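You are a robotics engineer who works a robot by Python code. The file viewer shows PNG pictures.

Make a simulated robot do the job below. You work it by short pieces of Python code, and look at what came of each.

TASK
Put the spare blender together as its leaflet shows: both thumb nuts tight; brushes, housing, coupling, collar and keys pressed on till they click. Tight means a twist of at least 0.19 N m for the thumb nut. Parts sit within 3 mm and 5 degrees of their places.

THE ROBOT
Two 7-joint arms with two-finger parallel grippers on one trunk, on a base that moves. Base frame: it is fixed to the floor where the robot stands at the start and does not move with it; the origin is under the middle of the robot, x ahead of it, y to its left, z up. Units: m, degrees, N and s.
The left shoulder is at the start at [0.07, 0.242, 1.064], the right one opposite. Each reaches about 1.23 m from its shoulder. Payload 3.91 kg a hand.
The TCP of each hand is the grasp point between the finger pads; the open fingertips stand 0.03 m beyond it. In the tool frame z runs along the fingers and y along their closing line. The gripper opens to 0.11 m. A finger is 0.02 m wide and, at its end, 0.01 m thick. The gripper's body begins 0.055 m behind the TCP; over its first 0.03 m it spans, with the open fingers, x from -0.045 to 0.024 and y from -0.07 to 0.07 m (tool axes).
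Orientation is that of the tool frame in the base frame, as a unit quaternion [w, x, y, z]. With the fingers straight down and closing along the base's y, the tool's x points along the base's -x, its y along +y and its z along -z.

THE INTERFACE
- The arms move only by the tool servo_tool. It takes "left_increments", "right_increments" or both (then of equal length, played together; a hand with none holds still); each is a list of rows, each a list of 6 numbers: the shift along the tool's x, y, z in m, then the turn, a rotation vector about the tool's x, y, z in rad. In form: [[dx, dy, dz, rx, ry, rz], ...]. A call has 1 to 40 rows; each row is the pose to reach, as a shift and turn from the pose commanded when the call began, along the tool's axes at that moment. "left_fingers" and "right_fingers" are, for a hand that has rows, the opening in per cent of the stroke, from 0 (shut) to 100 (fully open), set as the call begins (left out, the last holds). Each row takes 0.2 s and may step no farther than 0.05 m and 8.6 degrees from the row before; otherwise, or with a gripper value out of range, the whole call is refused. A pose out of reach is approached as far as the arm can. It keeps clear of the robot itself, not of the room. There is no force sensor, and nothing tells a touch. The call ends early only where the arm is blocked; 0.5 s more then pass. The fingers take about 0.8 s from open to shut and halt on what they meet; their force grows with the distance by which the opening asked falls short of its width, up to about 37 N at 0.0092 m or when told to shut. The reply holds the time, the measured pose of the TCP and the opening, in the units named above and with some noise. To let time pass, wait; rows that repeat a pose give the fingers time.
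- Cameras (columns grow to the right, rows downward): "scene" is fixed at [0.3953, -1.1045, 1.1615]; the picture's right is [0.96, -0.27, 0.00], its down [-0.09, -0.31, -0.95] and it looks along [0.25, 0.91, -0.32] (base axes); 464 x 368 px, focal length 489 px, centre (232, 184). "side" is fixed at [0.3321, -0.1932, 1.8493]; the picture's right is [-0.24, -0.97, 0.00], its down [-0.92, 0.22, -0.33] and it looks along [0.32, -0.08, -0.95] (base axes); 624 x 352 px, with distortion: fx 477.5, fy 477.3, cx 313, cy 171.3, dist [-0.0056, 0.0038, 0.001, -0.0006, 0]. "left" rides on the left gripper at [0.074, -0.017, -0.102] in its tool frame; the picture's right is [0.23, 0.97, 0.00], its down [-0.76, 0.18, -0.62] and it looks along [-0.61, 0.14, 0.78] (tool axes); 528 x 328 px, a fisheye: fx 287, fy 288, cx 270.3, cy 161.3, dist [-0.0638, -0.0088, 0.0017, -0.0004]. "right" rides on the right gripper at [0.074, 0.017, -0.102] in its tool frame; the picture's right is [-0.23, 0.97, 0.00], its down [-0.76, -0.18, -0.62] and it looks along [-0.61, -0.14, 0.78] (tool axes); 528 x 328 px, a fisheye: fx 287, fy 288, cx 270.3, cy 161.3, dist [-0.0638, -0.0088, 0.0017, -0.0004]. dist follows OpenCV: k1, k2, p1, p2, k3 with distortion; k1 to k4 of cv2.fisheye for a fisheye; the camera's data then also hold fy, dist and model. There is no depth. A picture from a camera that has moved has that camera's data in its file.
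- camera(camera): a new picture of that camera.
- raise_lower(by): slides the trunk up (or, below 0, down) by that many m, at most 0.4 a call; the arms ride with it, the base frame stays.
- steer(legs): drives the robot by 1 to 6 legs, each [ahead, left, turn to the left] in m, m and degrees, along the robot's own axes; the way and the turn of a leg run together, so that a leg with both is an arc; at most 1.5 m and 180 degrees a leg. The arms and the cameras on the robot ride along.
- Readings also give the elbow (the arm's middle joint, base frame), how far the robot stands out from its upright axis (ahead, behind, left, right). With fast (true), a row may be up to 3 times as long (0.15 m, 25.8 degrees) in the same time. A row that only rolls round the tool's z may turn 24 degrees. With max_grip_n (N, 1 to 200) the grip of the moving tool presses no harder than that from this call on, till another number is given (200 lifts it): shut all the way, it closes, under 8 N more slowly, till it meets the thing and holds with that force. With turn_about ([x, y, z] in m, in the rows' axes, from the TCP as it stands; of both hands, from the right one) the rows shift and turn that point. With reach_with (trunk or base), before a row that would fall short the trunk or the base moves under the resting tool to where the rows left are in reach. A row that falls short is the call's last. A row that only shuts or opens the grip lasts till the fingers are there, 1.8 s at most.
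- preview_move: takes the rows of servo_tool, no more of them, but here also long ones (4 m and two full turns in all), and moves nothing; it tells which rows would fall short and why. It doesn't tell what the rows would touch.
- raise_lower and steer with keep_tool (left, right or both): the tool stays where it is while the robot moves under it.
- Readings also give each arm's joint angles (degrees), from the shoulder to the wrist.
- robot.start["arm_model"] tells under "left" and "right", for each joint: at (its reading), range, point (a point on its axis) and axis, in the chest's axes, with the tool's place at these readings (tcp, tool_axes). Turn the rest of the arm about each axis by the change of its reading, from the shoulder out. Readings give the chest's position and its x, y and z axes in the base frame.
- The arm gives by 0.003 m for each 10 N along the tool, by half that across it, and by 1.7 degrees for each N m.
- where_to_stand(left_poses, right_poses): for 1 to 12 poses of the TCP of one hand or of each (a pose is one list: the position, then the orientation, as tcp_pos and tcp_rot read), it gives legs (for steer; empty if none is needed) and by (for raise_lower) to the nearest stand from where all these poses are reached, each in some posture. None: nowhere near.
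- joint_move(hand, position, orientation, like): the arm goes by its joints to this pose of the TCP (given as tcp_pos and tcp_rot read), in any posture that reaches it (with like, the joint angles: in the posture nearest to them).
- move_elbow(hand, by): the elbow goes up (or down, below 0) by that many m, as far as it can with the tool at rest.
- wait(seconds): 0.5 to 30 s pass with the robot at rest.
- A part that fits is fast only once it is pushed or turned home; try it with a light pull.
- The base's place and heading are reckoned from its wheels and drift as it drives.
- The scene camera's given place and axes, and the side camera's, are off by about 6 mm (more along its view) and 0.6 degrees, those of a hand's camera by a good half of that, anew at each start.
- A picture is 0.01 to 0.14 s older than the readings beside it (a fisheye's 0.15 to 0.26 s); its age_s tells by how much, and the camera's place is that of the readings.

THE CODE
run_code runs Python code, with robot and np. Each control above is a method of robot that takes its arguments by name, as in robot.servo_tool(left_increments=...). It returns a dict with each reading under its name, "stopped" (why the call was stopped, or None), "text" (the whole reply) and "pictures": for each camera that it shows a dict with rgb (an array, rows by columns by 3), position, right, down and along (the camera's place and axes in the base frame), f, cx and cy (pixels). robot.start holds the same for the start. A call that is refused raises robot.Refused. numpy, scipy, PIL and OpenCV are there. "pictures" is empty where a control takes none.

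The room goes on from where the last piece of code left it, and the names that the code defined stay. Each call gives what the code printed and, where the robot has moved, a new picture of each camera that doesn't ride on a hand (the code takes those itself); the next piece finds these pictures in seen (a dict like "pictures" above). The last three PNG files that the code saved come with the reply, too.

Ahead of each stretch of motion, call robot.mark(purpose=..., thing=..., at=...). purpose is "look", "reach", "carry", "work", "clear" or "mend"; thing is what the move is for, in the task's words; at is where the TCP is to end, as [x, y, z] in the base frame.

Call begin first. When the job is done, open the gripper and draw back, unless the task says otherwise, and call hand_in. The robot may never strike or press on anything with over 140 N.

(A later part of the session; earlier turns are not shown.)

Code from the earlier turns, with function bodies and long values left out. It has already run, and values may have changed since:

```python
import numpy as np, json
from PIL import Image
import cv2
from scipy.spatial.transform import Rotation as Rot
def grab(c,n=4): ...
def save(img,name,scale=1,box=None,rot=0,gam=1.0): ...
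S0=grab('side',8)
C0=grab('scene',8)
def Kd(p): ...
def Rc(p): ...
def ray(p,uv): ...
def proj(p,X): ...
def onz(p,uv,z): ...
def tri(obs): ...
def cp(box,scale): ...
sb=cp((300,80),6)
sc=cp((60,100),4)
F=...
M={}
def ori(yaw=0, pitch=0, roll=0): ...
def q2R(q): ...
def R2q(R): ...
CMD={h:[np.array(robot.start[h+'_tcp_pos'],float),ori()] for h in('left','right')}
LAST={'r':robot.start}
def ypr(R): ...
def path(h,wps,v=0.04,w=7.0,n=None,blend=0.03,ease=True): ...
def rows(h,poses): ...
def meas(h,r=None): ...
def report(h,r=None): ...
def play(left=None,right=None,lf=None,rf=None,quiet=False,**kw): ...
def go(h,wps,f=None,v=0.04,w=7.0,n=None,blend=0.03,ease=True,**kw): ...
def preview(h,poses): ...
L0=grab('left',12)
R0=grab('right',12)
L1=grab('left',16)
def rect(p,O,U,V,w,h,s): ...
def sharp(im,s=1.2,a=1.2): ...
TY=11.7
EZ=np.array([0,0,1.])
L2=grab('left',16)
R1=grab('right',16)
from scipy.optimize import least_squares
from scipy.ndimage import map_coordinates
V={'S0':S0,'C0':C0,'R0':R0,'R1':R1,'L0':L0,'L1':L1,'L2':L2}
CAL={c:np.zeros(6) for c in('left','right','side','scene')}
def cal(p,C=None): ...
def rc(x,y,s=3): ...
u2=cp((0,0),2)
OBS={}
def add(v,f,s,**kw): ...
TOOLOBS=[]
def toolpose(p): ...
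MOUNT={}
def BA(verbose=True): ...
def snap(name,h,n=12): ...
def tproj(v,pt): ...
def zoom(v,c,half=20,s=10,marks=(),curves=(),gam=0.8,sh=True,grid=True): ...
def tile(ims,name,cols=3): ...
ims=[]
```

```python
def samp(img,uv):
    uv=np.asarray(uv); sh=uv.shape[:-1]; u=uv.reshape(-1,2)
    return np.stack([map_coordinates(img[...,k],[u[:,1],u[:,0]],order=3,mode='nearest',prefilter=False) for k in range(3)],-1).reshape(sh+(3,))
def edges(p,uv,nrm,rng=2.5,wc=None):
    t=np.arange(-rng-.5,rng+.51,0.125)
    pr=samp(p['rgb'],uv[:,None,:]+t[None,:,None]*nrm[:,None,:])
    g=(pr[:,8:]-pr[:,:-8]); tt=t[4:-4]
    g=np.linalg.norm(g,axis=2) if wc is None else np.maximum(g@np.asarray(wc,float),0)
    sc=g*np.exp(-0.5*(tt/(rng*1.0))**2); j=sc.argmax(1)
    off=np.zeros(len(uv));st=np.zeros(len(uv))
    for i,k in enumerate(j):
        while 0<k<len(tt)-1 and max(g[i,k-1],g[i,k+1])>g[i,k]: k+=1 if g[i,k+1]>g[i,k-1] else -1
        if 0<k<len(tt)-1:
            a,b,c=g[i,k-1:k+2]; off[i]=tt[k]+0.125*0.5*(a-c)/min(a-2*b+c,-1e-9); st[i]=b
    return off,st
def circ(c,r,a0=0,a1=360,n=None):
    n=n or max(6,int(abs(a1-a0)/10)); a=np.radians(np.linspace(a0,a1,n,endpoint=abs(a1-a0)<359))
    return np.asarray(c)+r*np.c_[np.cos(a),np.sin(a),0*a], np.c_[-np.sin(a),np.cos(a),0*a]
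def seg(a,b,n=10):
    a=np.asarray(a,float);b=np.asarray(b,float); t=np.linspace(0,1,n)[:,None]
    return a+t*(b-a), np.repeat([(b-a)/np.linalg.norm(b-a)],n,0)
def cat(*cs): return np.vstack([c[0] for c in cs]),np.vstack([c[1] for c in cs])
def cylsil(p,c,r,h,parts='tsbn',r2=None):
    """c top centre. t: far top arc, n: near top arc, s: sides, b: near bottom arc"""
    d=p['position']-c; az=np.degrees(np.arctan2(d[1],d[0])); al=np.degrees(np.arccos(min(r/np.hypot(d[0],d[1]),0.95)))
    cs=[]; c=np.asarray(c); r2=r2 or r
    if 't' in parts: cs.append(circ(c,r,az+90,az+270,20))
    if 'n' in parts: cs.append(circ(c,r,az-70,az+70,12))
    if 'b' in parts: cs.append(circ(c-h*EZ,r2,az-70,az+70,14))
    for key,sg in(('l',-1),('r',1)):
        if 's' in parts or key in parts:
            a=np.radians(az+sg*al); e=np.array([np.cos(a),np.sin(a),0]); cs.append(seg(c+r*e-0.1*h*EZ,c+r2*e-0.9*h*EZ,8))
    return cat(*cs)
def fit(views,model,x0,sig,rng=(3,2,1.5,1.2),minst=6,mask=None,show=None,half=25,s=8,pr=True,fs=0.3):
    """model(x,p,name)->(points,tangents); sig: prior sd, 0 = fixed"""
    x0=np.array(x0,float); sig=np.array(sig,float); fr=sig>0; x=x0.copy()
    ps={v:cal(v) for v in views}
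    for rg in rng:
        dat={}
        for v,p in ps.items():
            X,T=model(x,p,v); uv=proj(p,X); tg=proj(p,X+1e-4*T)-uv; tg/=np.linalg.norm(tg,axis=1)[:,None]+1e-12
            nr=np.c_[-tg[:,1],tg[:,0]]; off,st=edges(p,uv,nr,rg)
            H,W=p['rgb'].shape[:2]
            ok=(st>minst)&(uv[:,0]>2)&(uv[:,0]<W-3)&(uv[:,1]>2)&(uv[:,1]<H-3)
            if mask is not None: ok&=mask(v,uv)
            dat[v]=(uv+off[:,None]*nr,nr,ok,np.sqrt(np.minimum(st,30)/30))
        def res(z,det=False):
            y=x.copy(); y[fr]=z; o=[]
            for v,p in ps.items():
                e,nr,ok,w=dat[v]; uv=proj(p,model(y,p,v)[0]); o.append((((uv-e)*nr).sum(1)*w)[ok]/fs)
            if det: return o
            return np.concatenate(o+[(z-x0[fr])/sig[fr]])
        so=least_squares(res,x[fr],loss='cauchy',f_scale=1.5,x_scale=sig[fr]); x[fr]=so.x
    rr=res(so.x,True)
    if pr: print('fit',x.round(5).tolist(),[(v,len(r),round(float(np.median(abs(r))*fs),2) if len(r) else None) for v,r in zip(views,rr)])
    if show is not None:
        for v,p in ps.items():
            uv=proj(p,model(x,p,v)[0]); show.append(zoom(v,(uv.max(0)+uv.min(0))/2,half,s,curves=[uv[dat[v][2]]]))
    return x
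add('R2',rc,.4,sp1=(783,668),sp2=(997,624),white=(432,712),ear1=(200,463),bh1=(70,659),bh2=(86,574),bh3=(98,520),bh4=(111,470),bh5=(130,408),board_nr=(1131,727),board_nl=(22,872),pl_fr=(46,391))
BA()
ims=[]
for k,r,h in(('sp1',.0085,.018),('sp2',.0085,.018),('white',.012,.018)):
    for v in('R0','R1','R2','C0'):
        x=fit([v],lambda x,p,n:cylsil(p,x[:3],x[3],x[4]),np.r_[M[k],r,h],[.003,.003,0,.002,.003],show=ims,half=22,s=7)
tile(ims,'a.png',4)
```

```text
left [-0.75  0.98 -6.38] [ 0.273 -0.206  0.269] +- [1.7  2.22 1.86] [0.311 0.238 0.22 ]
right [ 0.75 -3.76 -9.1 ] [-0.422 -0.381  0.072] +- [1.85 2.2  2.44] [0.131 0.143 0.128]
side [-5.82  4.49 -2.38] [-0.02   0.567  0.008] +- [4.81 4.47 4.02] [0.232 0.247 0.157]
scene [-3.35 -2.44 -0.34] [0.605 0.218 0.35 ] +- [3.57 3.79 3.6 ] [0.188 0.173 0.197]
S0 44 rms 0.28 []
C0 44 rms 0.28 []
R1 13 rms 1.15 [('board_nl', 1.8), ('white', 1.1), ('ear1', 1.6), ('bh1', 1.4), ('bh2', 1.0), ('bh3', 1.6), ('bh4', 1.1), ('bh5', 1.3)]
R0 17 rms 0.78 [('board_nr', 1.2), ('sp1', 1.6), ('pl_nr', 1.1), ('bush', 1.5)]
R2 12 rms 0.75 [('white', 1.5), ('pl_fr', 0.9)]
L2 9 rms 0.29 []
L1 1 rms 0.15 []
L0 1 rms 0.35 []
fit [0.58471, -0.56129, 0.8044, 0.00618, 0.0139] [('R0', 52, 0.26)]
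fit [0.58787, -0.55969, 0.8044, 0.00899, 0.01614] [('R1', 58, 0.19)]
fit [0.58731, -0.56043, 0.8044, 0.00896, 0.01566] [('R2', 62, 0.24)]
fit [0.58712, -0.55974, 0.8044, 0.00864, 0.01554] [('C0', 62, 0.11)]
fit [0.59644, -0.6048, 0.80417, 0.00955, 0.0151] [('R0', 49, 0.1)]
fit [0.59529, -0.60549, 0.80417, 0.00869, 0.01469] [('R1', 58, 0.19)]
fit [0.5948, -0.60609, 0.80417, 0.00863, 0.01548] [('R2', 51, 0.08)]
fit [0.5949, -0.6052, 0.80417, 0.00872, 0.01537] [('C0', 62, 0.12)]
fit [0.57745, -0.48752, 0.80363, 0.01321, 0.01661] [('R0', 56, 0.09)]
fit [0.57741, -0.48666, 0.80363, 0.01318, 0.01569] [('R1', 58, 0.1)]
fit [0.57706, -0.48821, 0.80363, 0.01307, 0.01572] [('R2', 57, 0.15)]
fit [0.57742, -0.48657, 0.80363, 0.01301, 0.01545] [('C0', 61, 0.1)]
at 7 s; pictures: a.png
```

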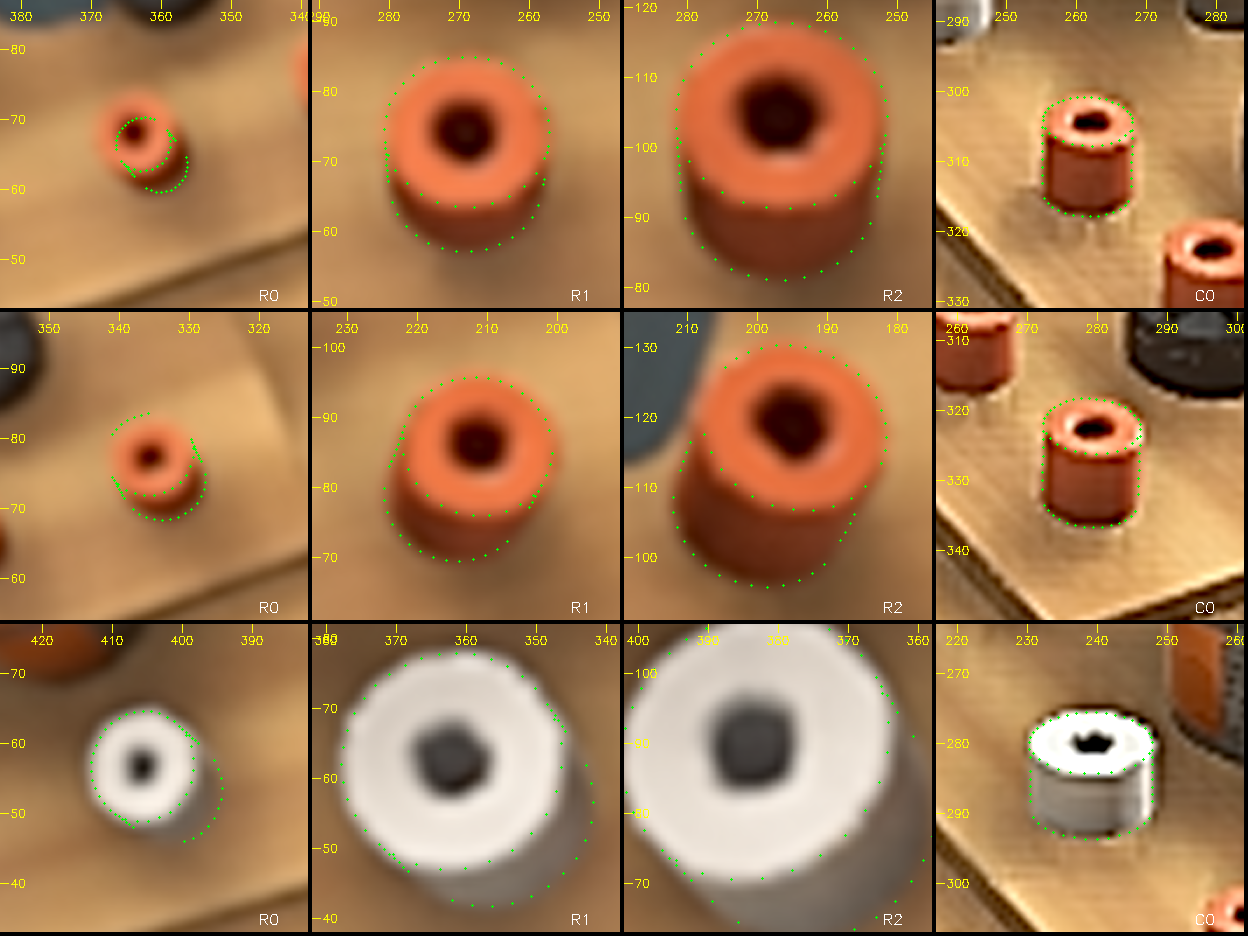

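```python
from scipy.sparse import lil_matrix
DV={}   # per view correction of the tool pose: shift (base axes), turn about the TCP (base axes)
def toolpose0(p):
    if isinstance(p,str): p=V[p]
    if '_tp' not in p:
        Rm,tm=MOUNT[p['cam']]; R=Rc(p)@Rm.T; p['_tp']=(p['position']-R@tm,R)
    return p['_tp']
def toolpose(v,D=None):
    t,R=toolpose0(v); d=(DV if D is None else D).get(v)
    if d is None: return t,R
    return t+d[:3],Rot.from_rotvec(d[3:]).as_matrix()@R
def cal(v,C=None,D=None):
    p=V[v]; d=(C or CAL)[p['cam']]; q=dict(p)
    if p['cam'] in MOUNT:
        t,R=toolpose(v,D); Rm,tm=MOUNT[p['cam']]; pos=t+R@tm; R=R@Rm
    else: pos=p['position']; R=Rc(p)
    q['position']=pos+R@d[:3]; R2=R@Rot.from_rotvec(d[3:]).as_matrix()
    q['right'],q['down'],q['along']=R2.T
    return q
V['R0']['meas']=meas('right',robot.start); V['L0']['meas']=meas('left',robot.start)
V['L1']['meas']=(np.array([0.8099,-0.1972,0.9682]),q2R([0.215,-0.098,0.971,0.024])); V['L2']['meas']=V['L3']['meas']
TOOLOBS=[('R2',(1,.02),(304.1,95.5),.4),('R2',(1,-.02),(228.0,111.6),.4),('R2',(-1,-.02),(238.1,139.2),.9),
 ('R0',(1,.055),(368,85.4),1.2),('R0',(1,-.055),(171.6,125.5),.4),('R0',(-1,-.055),(184.6,152.4),.8),
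 ('L1',(1,.055),(369.7,126.5),.4),('L1',(-1,.055),(357.9,151.3),.8),('L1',(1,-.055),(172.5,85.9),.4)]
LEVEL=[(['board_nr','board_nl'],.0006),(['sp1','sp2'],.0003),(['bh1','bh2','bh3','bh4','bh5'],.0002),(['pl_nr','pl_nl','pl_fr'],.0006),(['studL_top','studR_top'],.0006),(['leaf_bl','leaf_br'],.001),(['mat_nr','mat_nl'],.001),(['kY','kG','kR'],.0006),(['ear1','ear2'],.0003),(['nut1','nut2'],.0004),(['br1','br2'],.0006),(['gw_R','gw_L'],.0006)]
FP=np.array([0.0095,0.0])
def BA(verbose=True,sp=.0008,sr=0.13):
    global FP
    names=[k for k in OBS if len(OBS[k])>=2]; cams=list(CAL); ni={k:i for i,k in enumerate(names)}
    for k in names:
        if k not in M: M[k]=tri([(cal(v),o[0]) for v,o in OBS[k].items()])[0]
    byv={}
    for i,k in enumerate(names):
        for v,(uv,s) in OBS[k].items(): byv.setdefault(v,[]).append((i,uv,s))
    byv={v:(np.array([a[0] for a in l]),np.array([a[1] for a in l]),np.array([a[2] for a in l])) for v,l in byv.items()}
    hv=[v for v in byv if V[v]['cam'] in MOUNT]; o1=26; o2=o1+6*len(hv)
    pri={c:np.r_[[.003]*3,[np.radians(.35)]*3] if c in('left','right') else np.r_[.006,.006,.012,[np.radians(.6)]*3] for c in cams}
    def res(x,det=False):
        C={c:x[6*i:6*i+6] for i,c in enumerate(cams)}; X=x[o2:].reshape(-1,3); out=[]; E={}
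        D={v:x[o1+6*i:o1+6*i+6] for i,v in enumerate(hv)}
        for v,(ix,uv,s) in byv.items():
            e=proj(cal(v,C,D),X[ix])-uv; E[v]=(ix,e); out.append((e/s[:,None]).ravel())
        for v,(sx,y),uv,s in TOOLOBS:
            t,R=toolpose(v,D); e=proj(cal(v,C,D),t+R@np.array([sx*x[24],y+np.sign(y)*x[25],.03]))-uv; out.append(e/s)
            if det and verbose>1: print('tool',v,sx,y,np.round(e,2))
        out.append((x[24:26]-[.01,0])/.0005)
        for c in cams: out.append(C[c]/pri[c])
        for v in hv:
            t,R=toolpose(v,D); out.append(D[v][:3]/sp); out.append(np.degrees(D[v][3:])/sr)
            m=V[v]['meas']; out.append((t-m[0])/sp); out.append(np.degrees(Rot.from_matrix(R@m[1].T).as_rotvec())/sr)
        for ks,s in LEVEL:
            z=np.array([X[ni[k],2] for k in ks if k in ni])
            if len(z)>1: out.append((z-z.mean())/s)
        return E if det else np.concatenate(out)
    x0=np.r_[np.concatenate([CAL[c] for c in cams]),FP,np.concatenate([DV.get(v,np.zeros(6)) for v in hv]),np.array([M[k] for k in names]).ravel()]
    s=least_squares(res,x0,loss='soft_l1',f_scale=2,x_scale=1e-3,max_nfev=30)
    sd=np.sqrt(np.diag(np.linalg.inv(s.jac.T@s.jac))); FP=s.x[24:26]
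    for i,c in enumerate(cams):
        CAL[c]=s.x[6*i:6*i+6]
        if verbose: print(c,np.round(CAL[c][:3]*1e3,2),np.round(np.degrees(CAL[c][3:]),3),'+-',np.round(sd[6*i:6*i+3]*1e3,2),np.round(np.degrees(sd[6*i+3:6*i+6]),3))
    for i,v in enumerate(hv): DV[v]=s.x[o1+6*i:o1+6*i+6]
    for i,k in enumerate(names): M[k]=s.x[o2+3*i:o2+3+3*i]
    if verbose:
        print('finger',FP,'cost',s.cost)
        for v,(ix,e) in res(s.x,True).items():
            n=np.linalg.norm(e,axis=1); ex=''
            if v in hv:
                t,R=toolpose(v); ex=f"-cam {np.round(DV[v][:3]*1e3,1)} {np.degrees(DV[v][3:]).round(2)} -read {np.round((t-V[v]['meas'][0])*1e3,1)}"
                if V[v].get('cmd'): ex+=f" -cmd {np.round((t-V[v]['cmd'][0])*1e3,1)}"
            print(v,len(ix),'rms %.2f'%np.sqrt((n**2).mean()),ex,[(names[i],round(float(a),1)) for i,a in zip(ix,n) if a>0.9])
BA(2)
for k in ['sp1','sp2','white','board_nr','board_nl','studL_top','studR_top','bush','pl_nr']: print(k,M[k])
```

```text
left [-1.   -0.27 -2.63] [0.014 0.019 0.115] +- [0.6  0.63 0.74] [0.227 0.186 0.13 ]
right [ 0.79 -0.93 -3.41] [-0.455 -0.029 -0.065] +- [0.41 0.52 0.91] [0.167 0.132 0.101]
side [-0.97  4.28  4.22] [ 0.12   0.296 -0.199] +- [3.71 3.99 1.87] [0.215 0.191 0.099]
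scene [ 1.72 -4.88  4.69] [0.438 0.092 0.169] +- [1.85 2.37 1.75] [0.142 0.113 0.154]
finger [0.0095 0.0006] cost 50.77550194155984
tool R2 1 0.02 [-0.03  0.22]
tool R2 1 -0.02 [ 0.14 -0.11]
tool R2 -1 -0.02 [0.13 0.65]
tool R0 1 0.055 [ 0.07 -0.27]
tool R0 1 -0.055 [-0.02  0.01]
tool R0 -1 -0.055 [-0.67 -1.1 ]
tool L1 1 0.055 [ 0.06 -0.13]
tool L1 -1 0.055 [-0.5   1.07]
tool L1 1 -0.055 [ 0.04 -0.05]
S0 44 rms 0.26  []
C0 44 rms 0.27  []
R1 13 rms 0.23 -cam [-0.   0.1 -0.9] [-0.07 -0.01 -0.  ] -read [ 0.  -0.8 -0.8] -cmd [ 0.  -0.8 -0.8] []
R0 17 rms 0.61 -cam [0.3 0.6 0.4] [ 0.02 -0.02  0.  ] -read [-0.2 -0.8 -0.4] [('sp1', 1.4), ('bh2', 1.0)]
R2 12 rms 0.21 -cam [-0.1  1.1  1.3] [0.02 0.04 0.01] -read [-0.3 -0.1  0.8] -cmd [ 0.6 -0.1  0.3] []
L2 9 rms 0.26 -cam [-0.2  1.2 -0.1] [-0.03 -0.03 -0.  ] -read [ 0.4 -0.7  0.2] []
L1 1 rms 0.42 -cam [0.4 0.  0.2] [-0.01  0.02  0.05] -read [-0.5 -0.4 -0.5] []
L0 1 rms 0.12 -cam [ 0.9  0.  -0.4] [ 0.01  0.04 -0.  ] -read [-0.7 -0.   0.5] []
sp1 [ 0.592  -0.5585  0.8045]
sp2 [ 0.6001 -0.6034  0.8044]
white [ 0.5816 -0.4873  0.8045]
board_nr [ 0.581  -0.6368  0.7872]
board_nl [ 0.5212 -0.3455  0.7873]
studL_top [ 0.614  -0.1471  0.8876]
studR_top [ 0.6334 -0.2325  0.8875]
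bush [ 0.6229 -0.1901  0.8063]
pl_nr [ 0.5291 -0.2903  0.7908]
at 7 s; pictures: none, as the robot has not moved
```

```python
def rel(v,target):
    return V[v]['cmd'][0]+np.asarray(target)-toolpose(v)[0]
def hold(h,n=1): return [(CMD[h][0].copy(),CMD[h][1].copy())]*n
def grip(h,w=0.0,N=200,n=1):
    return play(**{h:hold(h,n),('lf' if h=='left' else 'rf'):w},max_grip_n=N)
RD=ori(TY,0.25)
t=rel('R2',[M['sp1'][0],M['sp1'][1],0.8245]); print(t)
robot.mark(purpose='reach',thing='spacer',at=list(t))
go('right',[(t,RD)],f=0.032,v=0.015)
snap('R3','right')
grip('right',0,20)
snap('R4','right')
tile([zoom(v,(265,120),(70,60),6) for v in('R3','R4')],'a.png',2)
```

```text
[ 0.5913 -0.5585  0.8242]
right t=8.7 pos [ 0.5922 -0.5598  0.8239] err mm [ 0.9 -1.3 -0.3] ypr [11.48  0.23 -0.02] rerr [-0.03  0.02 -0.22] w 0.0322 q [-43.4, 95.4, 35.9, 117.5, 89.6, -81.0, 19.5] 
Traceback (most recent call last):
  File "code15", line 11, in <module>
    snap('R3','right')
    ~~~~^^^^^^^^^^^^^^
  File "code11", line 10, in snap
    t,R=toolpose(p); print(name,'cam-tcp',t,ypr(R).round(2),'read',p['meas'][0],ypr(p['meas'][1]).round(2))
        ~~~~~~~~^^^
  File "code14", line 10, in toolpose
    t,R=toolpose0(v); d=(DV if D is None else D).get(v)
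                        ~~~~~~~~~~~~~~~~~~~~~~~~~~~~^^^
TypeError: unhashable type: 'dict'
at 9 s; pictures: scene, side
```

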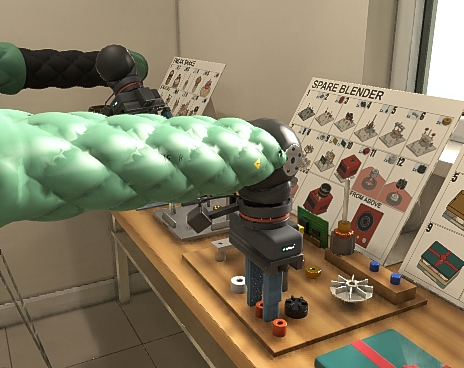

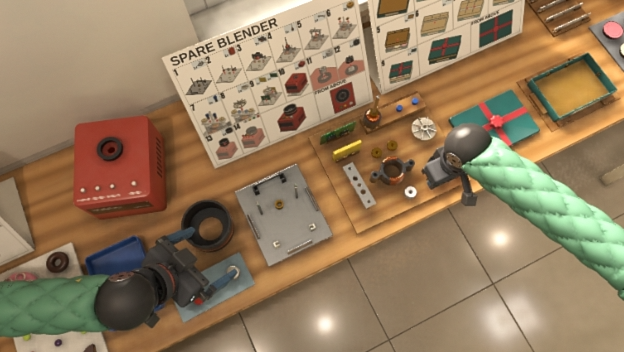

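```python
def snap(name,h,n=12):
    p=grab(h,n); V[name]=p; DV.pop(name,None)
    if h in CMD:
        p['cmd']=(CMD[h][0].copy(),CMD[h][1].copy()); p['meas']=meas(h); p['w']=LAST['r'][h+'_grip_width']
        t,R=toolpose0(p); print(name,'cam-tcp',t,ypr(R).round(2),'read',p['meas'][0],ypr(p['meas'][1]).round(2))
    return p
snap('R3','right')
ims=[]
x=fit(['R3'],lambda x,p,n:cylsil(p,x[:3],x[3],x[4],'tsnb'),np.r_[M['sp1'],.00875,.016],[.003,.003,0,.002,.003],show=ims,half=(60),s=7,rng=(4,3,2,1.5))
t,R=toolpose('R3'); print('in tool',R.T@(x[:3]-t))
tile(ims,'a.png',1)
save(sharp(V['R3']['rgb']),'b.png',3,rot=180,gam=0.8)
```

```text
R3 cam-tcp [ 0.593  -0.5604  0.8236] [11.56  0.27 -0.06] read [ 0.5922 -0.5598  0.8239] [11.48  0.23 -0.02]
fit [0.59155, -0.55955, 0.80455, 0.00856, 0.01543] [('R3', 54, 0.18)]
in tool [0.0013 0.0012 0.019 ]
at 9 s; pictures: a.png, b.png
```

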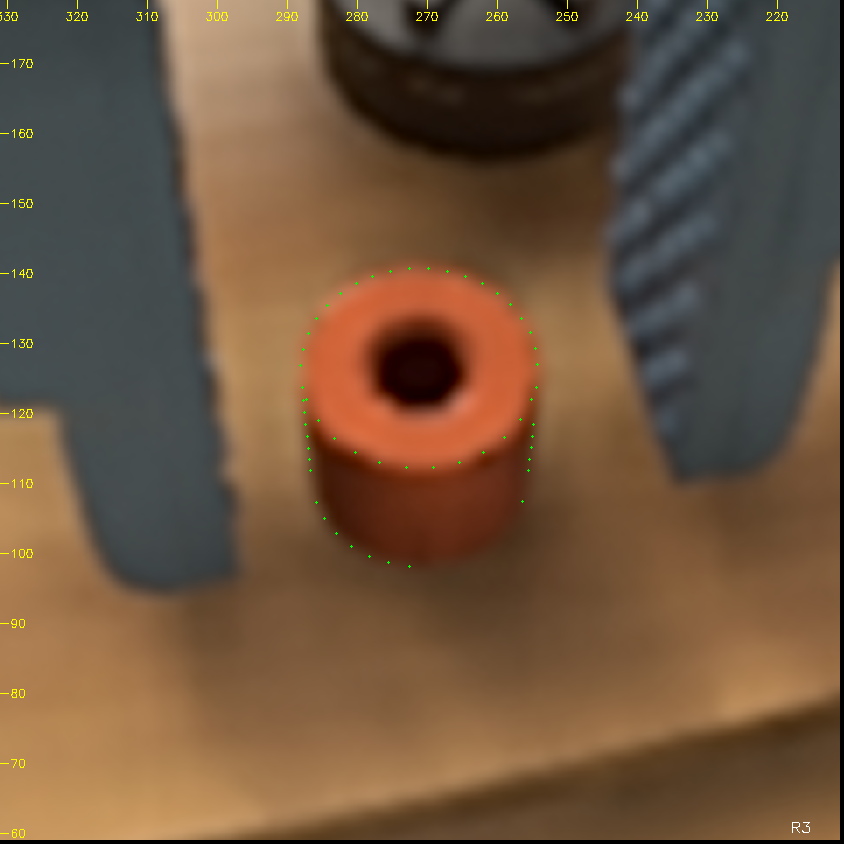

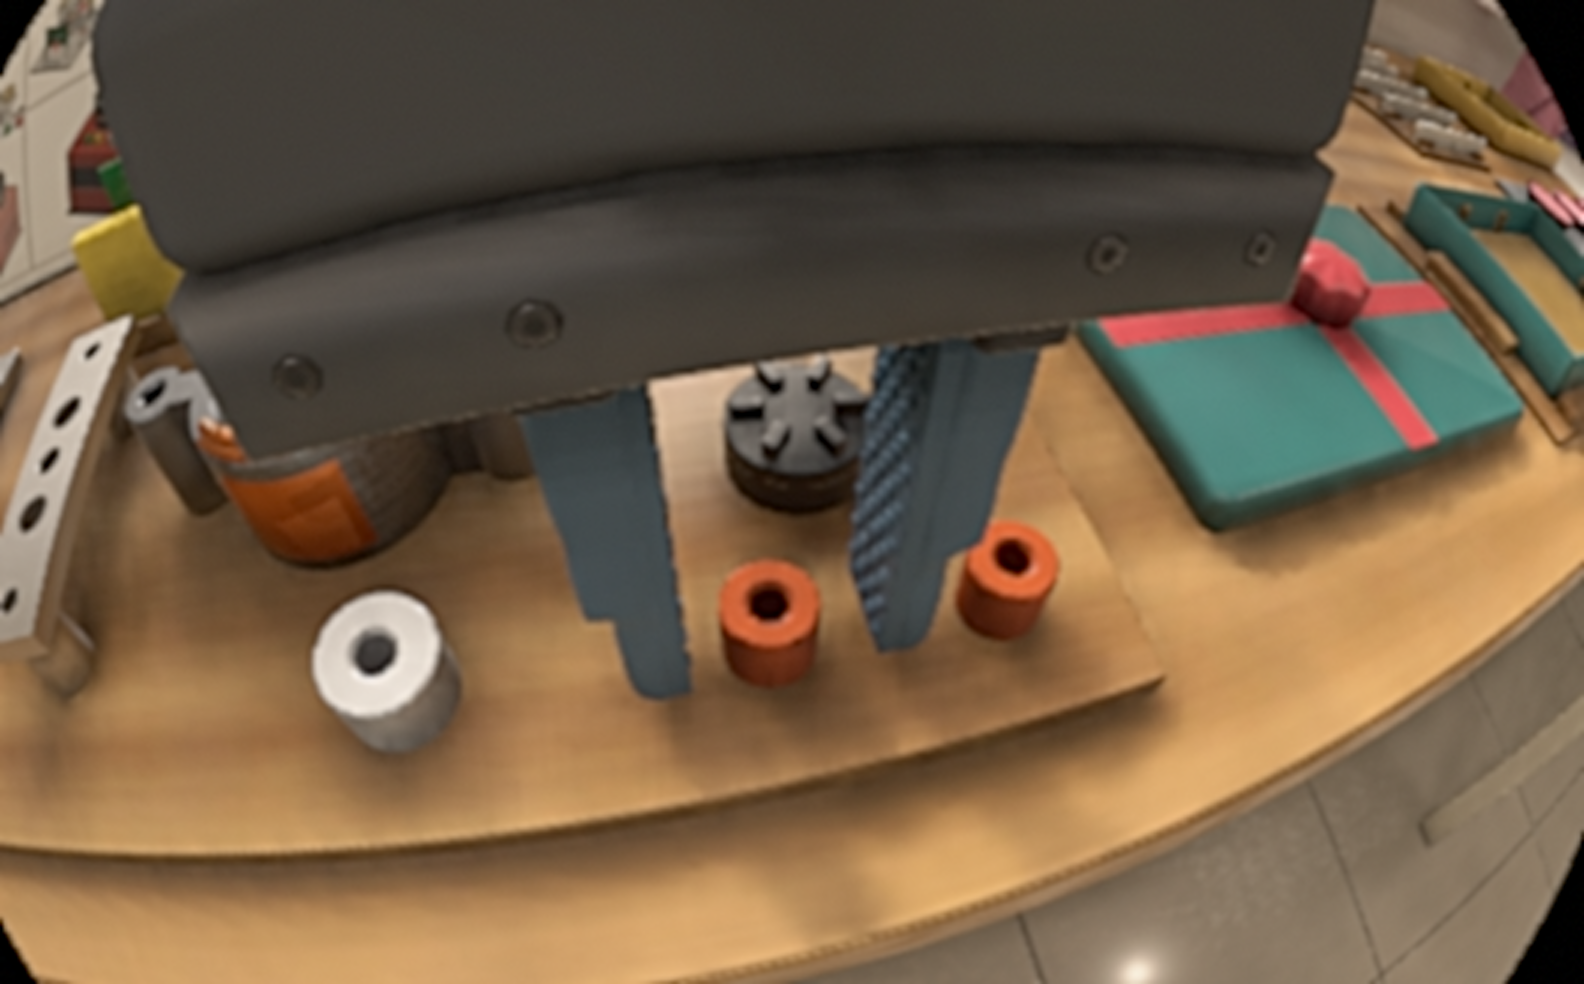

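```python
add('R3',rc,.4,sp1=(769,601),sp2=(1011,556),white=(373,652),ear1=(154,391),bh1=(9,601),bh2=(33,513),bh3=(49,460),bh4=(67,411),bh5=(92,351),board_nr=(1163,677))
grip('right',0,20)
snap('R4','right')
p0=CMD['right'][0]
t=np.array([M['studL_top'][0],M['studL_top'][1],0.8876+0.024+0.036])
ps=path('right',[(p0+[0,0.005,0.075],RD),((t[0]-0.005,-0.30,t[2]+0.003),RD),(t,RD)],blend=0.06,v=0.045)
preview('right',ps)
robot.mark(purpose='carry',thing='spacer',at=list(t))
play(right=ps)
snap('R5','right'); snap('L4','left')
save(sharp(V['R5']['rgb']),'a.png',3,rot=180,gam=0.8); save(sharp(V['L4']['rgb']),'b.png',3,rot=180,gam=0.8)
```

```text
right t=10.1 pos [ 0.5924 -0.5599  0.8235] err mm [ 1.1 -1.4 -0.7] ypr [11.48  0.58  0.06] rerr [ 0.12 -0.31 -0.22] w 0.0159 q [-43.3, 95.3, 35.8, 117.5, 89.4, -80.8, 19.5] 
R4 cam-tcp [ 0.5922 -0.5601  0.8233] [11.66  0.49 -0.02] read [ 0.5924 -0.5599  0.8235] [11.48  0.58  0.06]
every row is in reach
right t=13.7 pos [ 0.6141 -0.1488  0.9465] err mm [ 0.1 -1.7 -1.1] ypr [11.59  0.47  0.07] rerr [ 0.11 -0.2  -0.11] w 0.0159 q [-50.5, 138.8, 53.3, 125.0, 109.3, -67.5, 59.1] 
R5 cam-tcp [ 0.6145 -0.1481  0.9451] [11.65  0.5  -0.04] read [ 0.6141 -0.1488  0.9465] [11.59  0.47  0.07]
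L4 cam-tcp [ 0.5195 -0.0257  0.9304] [-56.62  40.24   0.22] read [ 0.5188 -0.0248  0.9299] [-56.47  40.12   0.18]
at 14 s; pictures: scene, side, a.png, b.png
```

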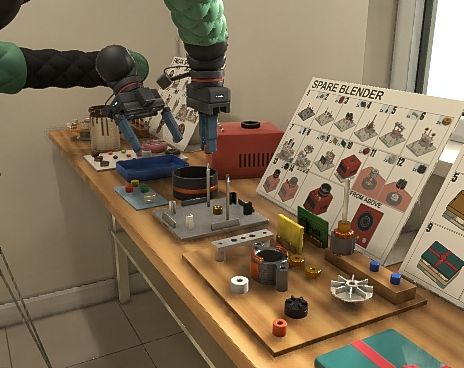

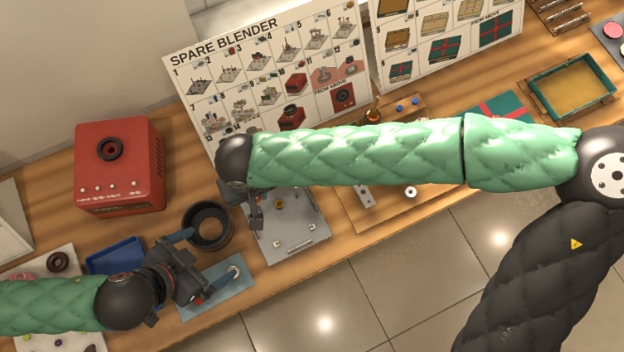

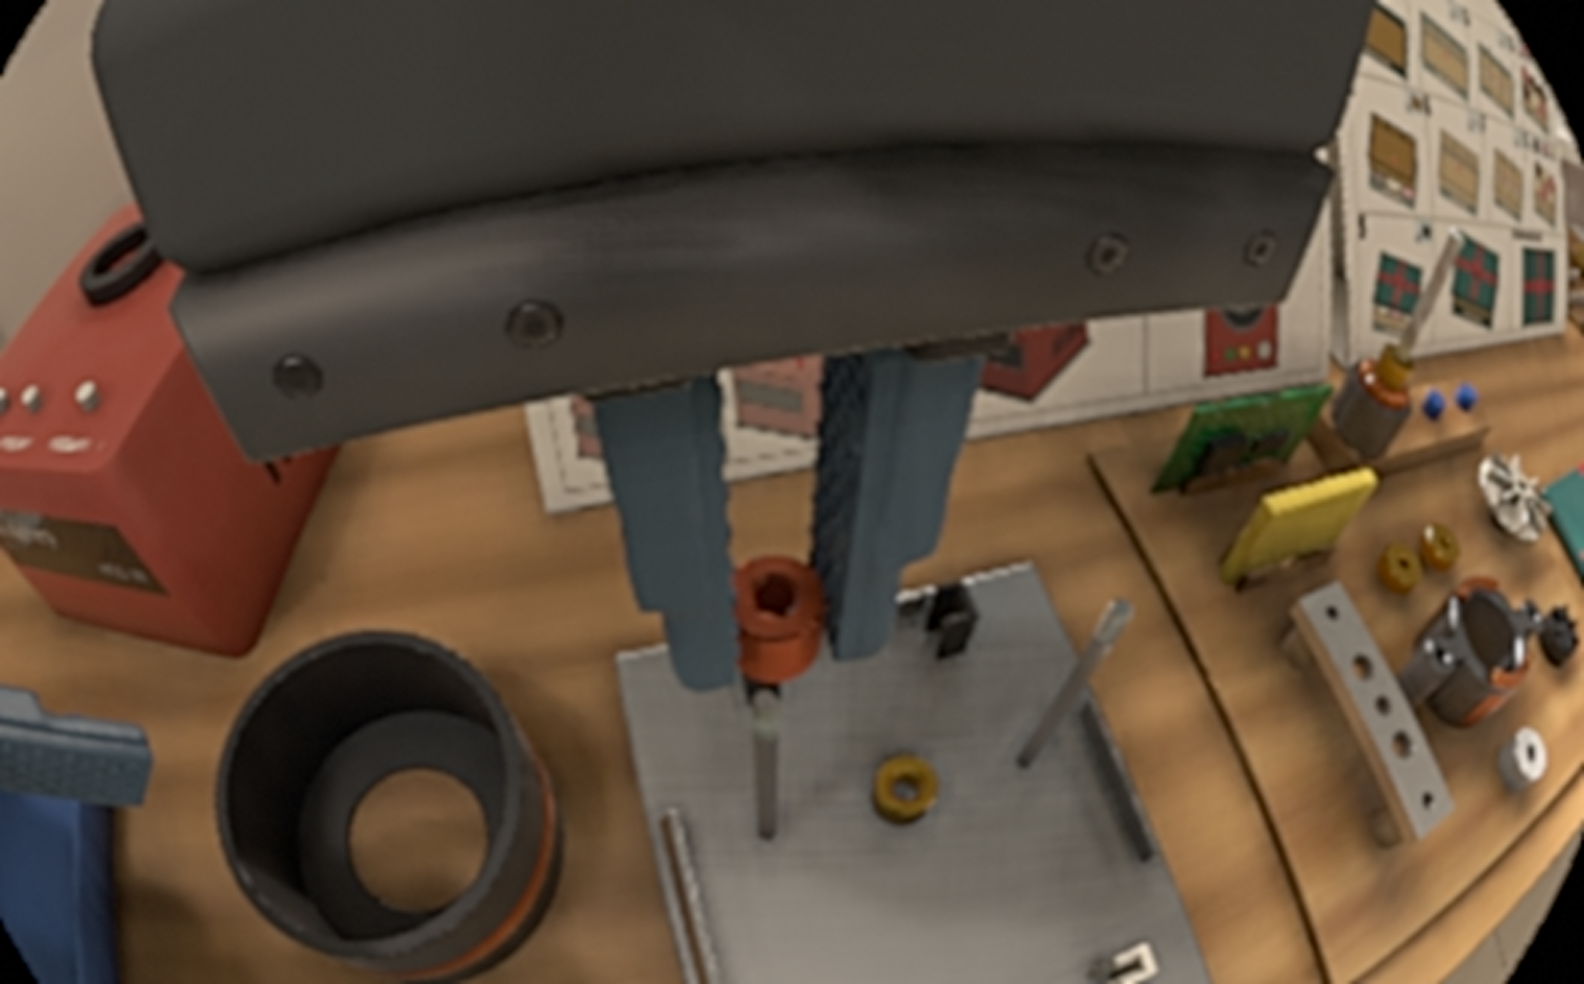

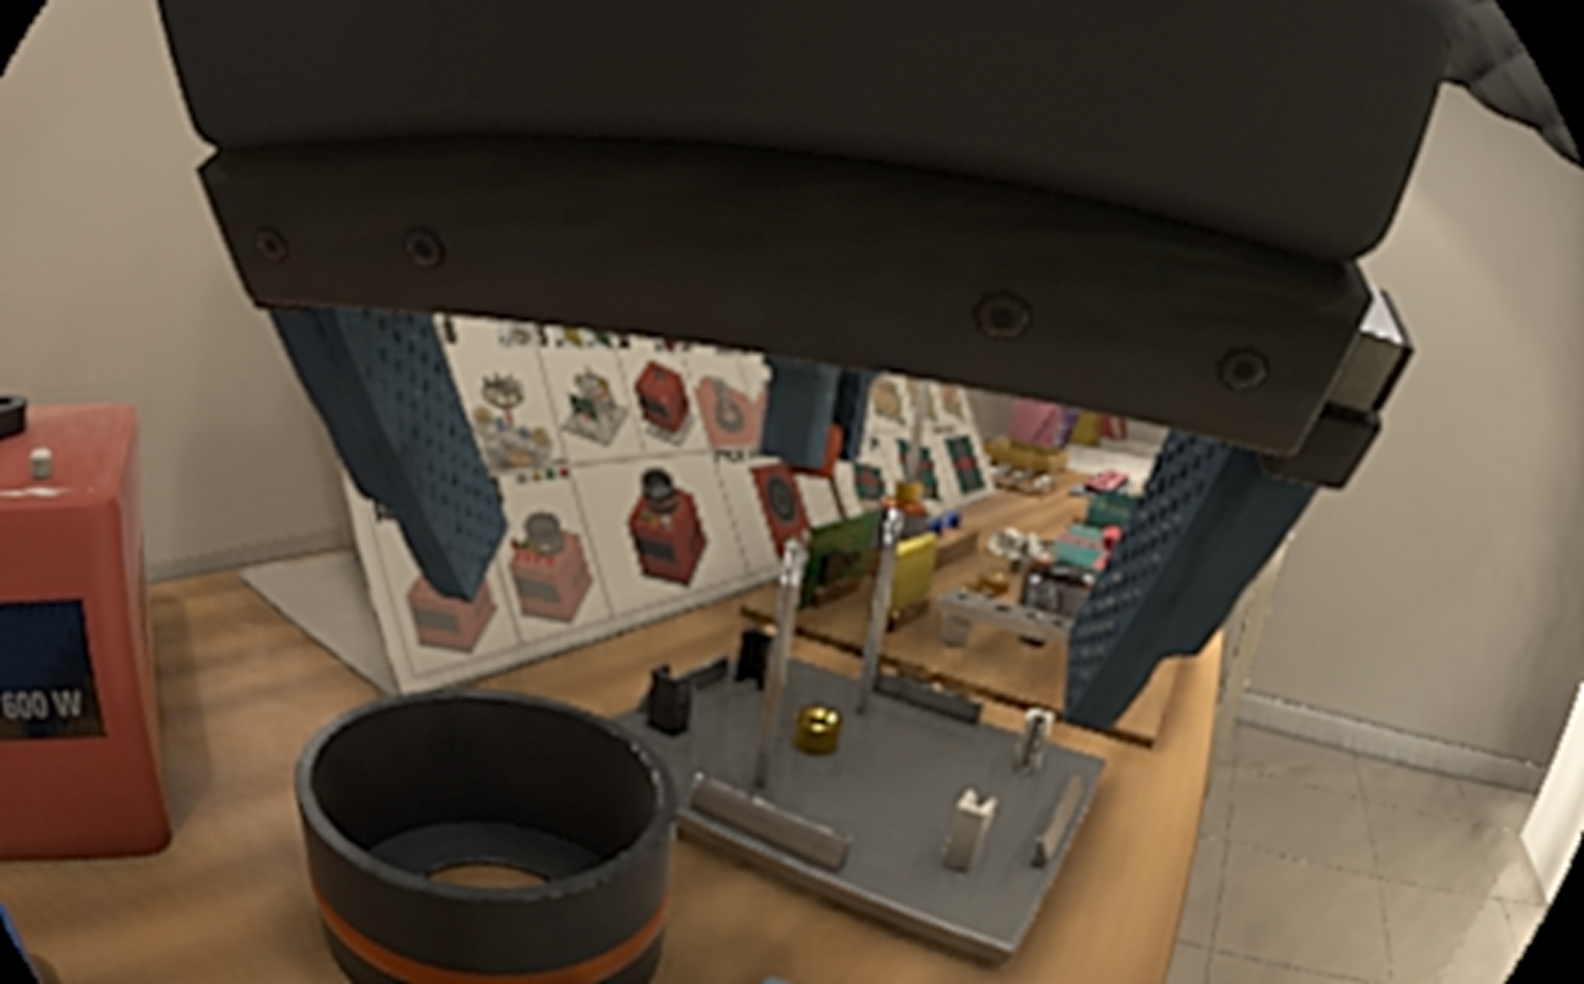

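```python
snap('C1','scene',8)
add('R5',rc,.45,bush=(906,783),leaf_bl=(548,514),pl_fr=(1031,564),pl_fl=(616,655),bh1=(1428,799),bh2=(1403,742),bh3=(1383,704),bh4=(1362,665),bh5=(1332,612),white=(1530,752),nut1=(1403,563),rotortip=(1457,233),board_fl=(1091,453),gw_R=(1130,965))
add('R5',rc,.8,studR_top=(1121,608),studL_bot=(766,832),studR_bot=(1025,761))
add('L2',rc,.5,board_fl=(741,609),studR_bot=(862,711))
add('S0',sb,.4,board_fl=(52,346)); add('S0',sc,.4,pl_fl=(700,367),studR_bot=(946,389))
LEVEL[0]=(['board_nr','board_nl','board_fl'],.0006); LEVEL[3]=(['pl_nr','pl_nl','pl_fr','pl_fl','studL_bot','studR_bot'],.0008)
BA()
for k in ['sp1','sp2','white','board_nr','studL_top','studR_top','studL_bot','studR_bot','bush','pl_nr','pl_fr','pl_fl','pl_nl']: print(k,M[k])
ims=[zoom('R5',(272,100),(30,55),8),zoom('R5',(170,100),(30,55),8),zoom('L4',(250,130),(35,73),6)]
tile(ims,'a.png',3)
tile([zoom('C1',(218,180),(30,38),14)],'b.png',1)
```

```text
left [-1.61 -0.3  -3.16] [-0.003  0.218  0.143] +- [0.56 0.56 0.73] [0.195 0.17  0.125]
right [ 1.26 -0.62 -4.48] [-0.406 -0.184 -0.057] +- [0.32 0.44 0.87] [0.135 0.1   0.076]
side [-2.37  3.89  3.02] [ 0.087  0.354 -0.207] +- [3.37 3.84 1.7 ] [0.206 0.175 0.083]
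scene [ 2.12 -4.66  3.57] [0.433 0.065 0.218] +- [1.74 2.19 1.62] [0.129 0.104 0.149]
finger [0.0096 0.0008] cost 82.18394280769576
S0 47 rms 0.30  []
C0 44 rms 0.29  []
R1 13 rms 0.33 -cam [ 0.1  0.  -1.4] [-0.09 -0.   -0.  ] -read [ 0.2 -0.9 -1.4] -cmd [ 0.2 -0.9 -1.4] []
R0 17 rms 0.62 -cam [0.3 0.6 0.4] [ 0.03 -0.02  0.01] -read [-0.2 -0.9 -0.4] [('sp1', 1.5), ('bh2', 0.9)]
R2 12 rms 0.24 -cam [-0.   0.9  0.6] [0.01 0.03 0.  ] -read [-0.2 -0.3  0.1] -cmd [ 0.7 -0.3 -0.4] []
R3 10 rms 0.30 -cam [-0.6  0.8  0.9] [0.04 0.02 0.01] -read [0.2 0.2 0.6] -cmd [ 1.1 -1.1  0.3] []
R5 17 rms 0.46 -cam [-0.2 -0.6  1.5] [ 0.02  0.03 -0.09] -read [0.2 0.1 0. ] -cmd [ 0.3 -1.6 -1.1] [('leaf_bl', 1.2)]
L2 11 rms 0.63 -cam [-0.4  1.3 -0.5] [-0.03 -0.02  0.02] -read [ 0.2 -0.5 -0.3] [('leaf_bl', 0.9), ('board_fl', 1.2)]
L1 1 rms 0.43 -cam [0.4 0.  0.2] [-0.01  0.02  0.05] -read [-0.5 -0.5 -0.5] []
L0 1 rms 0.26 -cam [ 1.1 -0.  -0.4] [ 0.01  0.04 -0.01] -read [-0.6 -0.1  0.5] []
sp1 [ 0.5919 -0.5587  0.8041]
sp2 [ 0.6    -0.6037  0.8039]
white [ 0.5818 -0.4869  0.8032]
board_nr [ 0.5806 -0.6374  0.7868]
studL_top [ 0.614  -0.1466  0.8871]
studR_top [ 0.6332 -0.2323  0.8871]
studL_bot [ 0.6129 -0.1468  0.7927]
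studR_bot [ 0.6318 -0.2329  0.7923]
bush [ 0.6231 -0.1895  0.8057]
pl_nr [ 0.5291 -0.2898  0.7905]
pl_fr [ 0.7122 -0.2503  0.791 ]
pl_fl [ 0.6786 -0.0966  0.7915]
pl_nl [ 0.4955 -0.138   0.7913]
at 14 s; pictures: a.png, b.png
```

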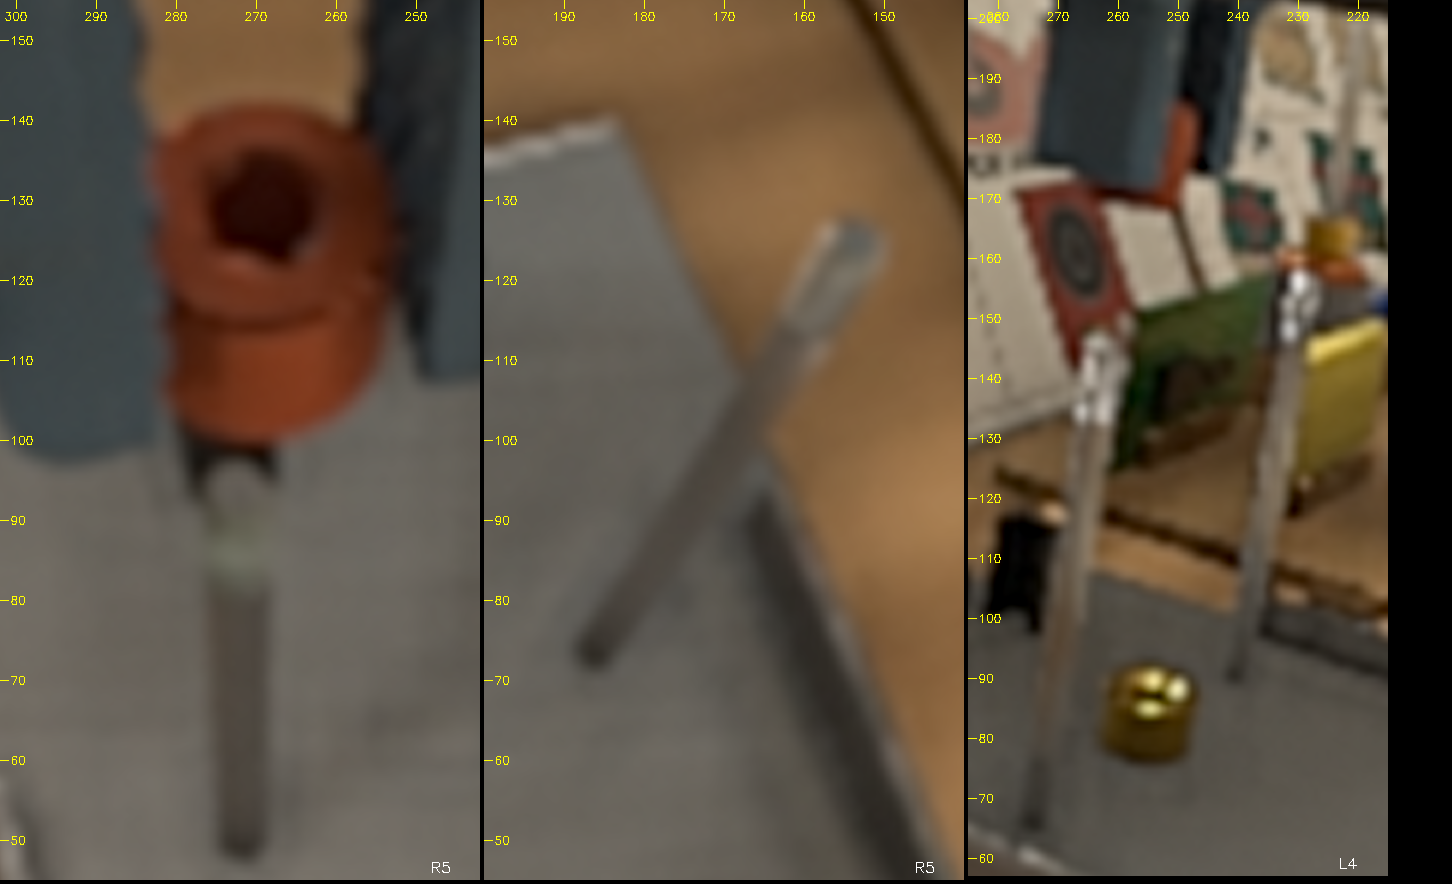

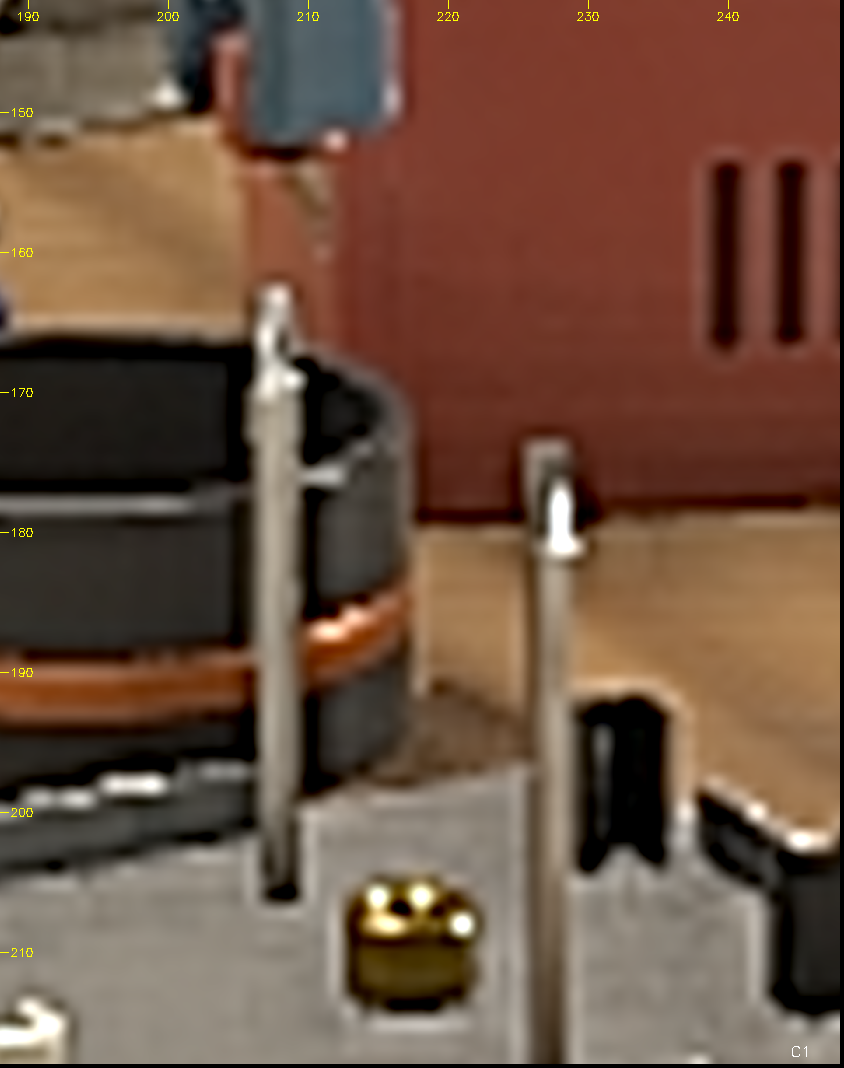

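```python
def jfit(views,model,x0,sig,flo=(),rng=(3,2,1.5,1.2),minst=5,mask=None,show=None,half=(90,70),s=5,fs=0.3,sp=.0008,sr=0.1,pr=True,centre=None,keep=True):
    """like fit, but the poses of the views in flo float too"""
    x0=np.array(x0,float); sig=np.array(sig,float); fr=sig>0; x=x0.copy(); nf=fr.sum()
    D={v:DV.get(v,np.zeros(6)).copy() for v in views}; Dp={}
    for v in flo:
        t,R=toolpose0(v); m=V[v]['meas']; Dp[v]=np.r_[(m[0]-t)/2,Rot.from_matrix(m[1]@R.T).as_rotvec()/2]
        if v not in DV: D[v]=Dp[v].copy()
    ps6=np.r_[[sp]*3,[np.radians(sr)]*3]
    for rg in rng:
        dat={}
        for v in views:
            p=cal(v,None,D); X,T=model(x,p,v); uv=proj(p,X); tg=proj(p,X+1e-4*T)-uv; tg/=np.linalg.norm(tg,axis=1)[:,None]+1e-12
            nr=np.c_[-tg[:,1],tg[:,0]]; off,st=edges(p,uv,nr,rg); H,W=p['rgb'].shape[:2]
            ok=(st>minst)&(uv[:,0]>2)&(uv[:,0]<W-3)&(uv[:,1]>2)&(uv[:,1]<H-3)
            if mask is not None: ok&=mask(v,uv)
            dat[v]=(uv+off[:,None]*nr,nr,ok,np.sqrt(np.minimum(st,30)/30))
        def res(z,det=False):
            y=x.copy(); y[fr]=z[:nf]; o=[]; DD=dict(D)
            for i,v in enumerate(flo): DD[v]=z[nf+6*i:nf+6*i+6]
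            for v in views:
                p=cal(v,None,DD); p['_D']=DD; e,nr,ok,w=dat[v]; uv=proj(p,model(y,p,v)[0]); o.append((((uv-e)*nr).sum(1)*w)[ok]/fs)
            if det: return o
            o=[np.sign(r)*1.5*np.sqrt(np.log1p((r/1.5)**2))*0.6 for r in o]
            return np.concatenate(o+[(z[:nf]-x0[fr])/sig[fr]]+[(DD[v]-Dp[v])/ps6 for v in flo])
        z0=np.concatenate([x[fr]]+[D[v] for v in flo]); xs=np.concatenate([sig[fr]]+[ps6]*len(flo))
        so=least_squares(res,z0,x_scale=xs,max_nfev=25); x[fr]=so.x[:nf]
        for i,v in enumerate(flo): D[v]=so.x[nf+6*i:nf+6*i+6]
    if keep:
        for v in flo: DV[v]=D[v]
    rr=res(so.x,True); sd=np.sqrt(np.diag(np.linalg.inv(so.jac.T@so.jac)))
    if pr:
        print('fit',x.round(5).tolist(),'sd',(sd[:nf]*1e3).round(2).tolist(),[(v,len(r),round(float(np.median(abs(r))*fs),2) if len(r) else None) for v,r in zip(views,rr)])
        for i,v in enumerate(flo):
            t,R=toolpose(v,D); print('  ',v,'tcp',t,ypr(R).round(2),'sd',(sd[nf+6*i:nf+6*i+3]*1e3).round(2),'-cam',(D[v][:3]*1e3).round(1),'-read',((t-V[v]['meas'][0])*1e3).round(1),'-cmd',((t-V[v]['cmd'][0])*1e3).round(1) if V[v].get('cmd') else '')
    if show is not None:
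        for v in views:
            p=cal(v,None,D); uv=proj(p,model(x,p,v)[0]); u=uv[dat[v][2]]
            if len(u): show.append(zoom(v,(u.max(0)+u.min(0))/2 if centre is None else proj(p,centre),half,s,curves=[u]))
    return x
# gripper mask: pixels that show the own hand
def handmask(v,uv):
    p=V[v]
    if p['cam'] not in MOUNT: return np.ones(len(uv),bool)
    if '_hm' not in p:
        w=p.get('w',0.11); m=np.zeros(p['rgb'].shape[:2],np.uint8)
        boxes=[[(x,y,z) for x in(-.045,.026) for y in(-.075,.075) for z in(-.085,-.054)]]
        for sg in(1,-1):
            boxes.append([(x,sg*(w/2+y),z) for x in(-.0105,.0105) for y in(0,.0105) for z in(.0305,.01)])
            boxes.append([(x,sg*(w/2+y),z) for x in(-.012,.012) for y in(0,.016) for z in(.012,-.055)])
        for b in boxes[1:]:
            cv2.fillConvexPoly(m,cv2.convexHull(np.round(tproj(v,np.array(b))).astype(np.int32)),1)
        poly=np.array([[110,228],[447,174],[470,230],[500,328],[60,328],[85,275]]) if p['cam']=='right' else np.array([[95,175],[443,226],[462,270],[476,328],[43,328],[56,215],[78,165]])
        if p['cam']=='right': poly[0]=(98,226)
        cv2.fillPoly(m,[poly.astype(np.int32)],1)
        p['_hm']=cv2.dilate(m,np.ones((7,7),np.uint8))
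    m=p['_hm']; u=np.clip(np.round(uv).astype(int),0,[m.shape[1]-1,m.shape[0]-1]); return m[u[:,1],u[:,0]]==0
V['L2']['w']=0.11
def frame(x):
    c,s_=np.cos(x[3]),np.sin(x[3]); return np.array(x[:3]),np.array([c,s_,0]),np.array([-s_,c,0])
# x: origin(3), yaw, stud half spacing, stud r, stud h, bush r, bush h, front, back, half width
def plate(x,p,v,parts='sbo'):
    o,ex,ey=frame(x); cs=[]
    if 's' in parts:
        for sg in(1,-1):
            c=o+sg*x[4]*ey
            cs.append(cylsil(p,c+(x[6]-.012)*EZ,x[5],x[6]-.012,'s')); cs.append(cylsil(p,c+(x[6]-.014)*EZ,x[5],x[6]-.022,'s'))
            d=p['position']-c; az=np.degrees(np.arctan2(d[1],d[0]))
            cs.append(circ(c+x[6]*EZ,x[5],az+120,az+240,6)); cs.append(circ(c,x[5],az-50,az+50,4))
    if 'b' in parts: cs.append(cylsil(p,o+x[8]*EZ,x[7],x[8],'tsb'))
    if 'o' in parts:
        A=[o+a*ex+b*ey for a,b in((x[9],x[11]),(x[9],-x[11]),(x[10],-x[11]),(x[10],x[11]))]
        for i in range(4):
            a,b=A[i],A[(i+1)%4]
            cs.append(seg(a+.02*(b-a),a+.26*(b-a),8)); cs.append(seg(a+.74*(b-a),a+.98*(b-a),8))
    return cat(*cs)
PL=np.array([0.6227,-0.1896,0.792,np.radians(12.4),0.044,0.0027,0.095,0.0085,0.013,-0.113,0.074,0.078])
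ims=[]
PL=jfit(['R5','L4','L2','C0','S0'],plate,PL,[.002,.002,.002,.02,.001,.0005,.002,.001,.002,.002,.002,.002],flo=['R5','L4','L2'],mask=handmask,show=ims,half=(105,80),s=3.6)
tile(ims[:2]+[zoom('C0',(215,205),(63,48),6,curves=[proj(cal('C0'),plate(PL,cal('C0'),'')[0])]),zoom('S0',(283,212),(63,48),6,curves=[proj(cal('S0'),plate(PL,cal('S0'),'')[0])])],'a.png',2); print(np.degrees(PL[3]))
```

```text
fit [0.62291, -0.18903, 0.79193, 0.21858, 0.04382, 0.00292, 0.09538, 0.00932, 0.01341, -0.11452, 0.07544, 0.07908] sd [0.11, 0.12, 0.17, 1.33, 0.1, 0.06, 0.21, 0.08, 0.2, 0.19, 0.26, 0.16] [('R5', 155, 0.12), ('L4', 160, 0.25), ('L2', 160, 0.28), ('C0', 180, 0.2), ('S0', 190, 0.2)]
   R5 tcp [ 0.6143 -0.1481  0.9467] [11.59  0.44 -0.03] sd [0.29 0.23 0.45] -cam [-0.2  0.   1.7] -read [0.2 0.7 0.2] -cmd [ 0.3 -0.9 -0.9]
   L4 tcp [ 0.5193 -0.0258  0.9299] [-56.53  40.11   0.17] sd [0.4  0.46 0.4 ] -cam [-0.2 -0.2 -0.5] -read [ 0.5 -1.  -0. ] -cmd [-1.1 -0.2 -1.5]
   L2 tcp [ 0.5193 -0.0268  0.9299] [-56.59  40.05   0.18] sd [0.4  0.46 0.4 ] -cam [ 0.4  0.9 -0.1] -read [ 1.  -1.   0.1] -cmd 
12.523672629414548
at 14 s; pictures: a.png
```

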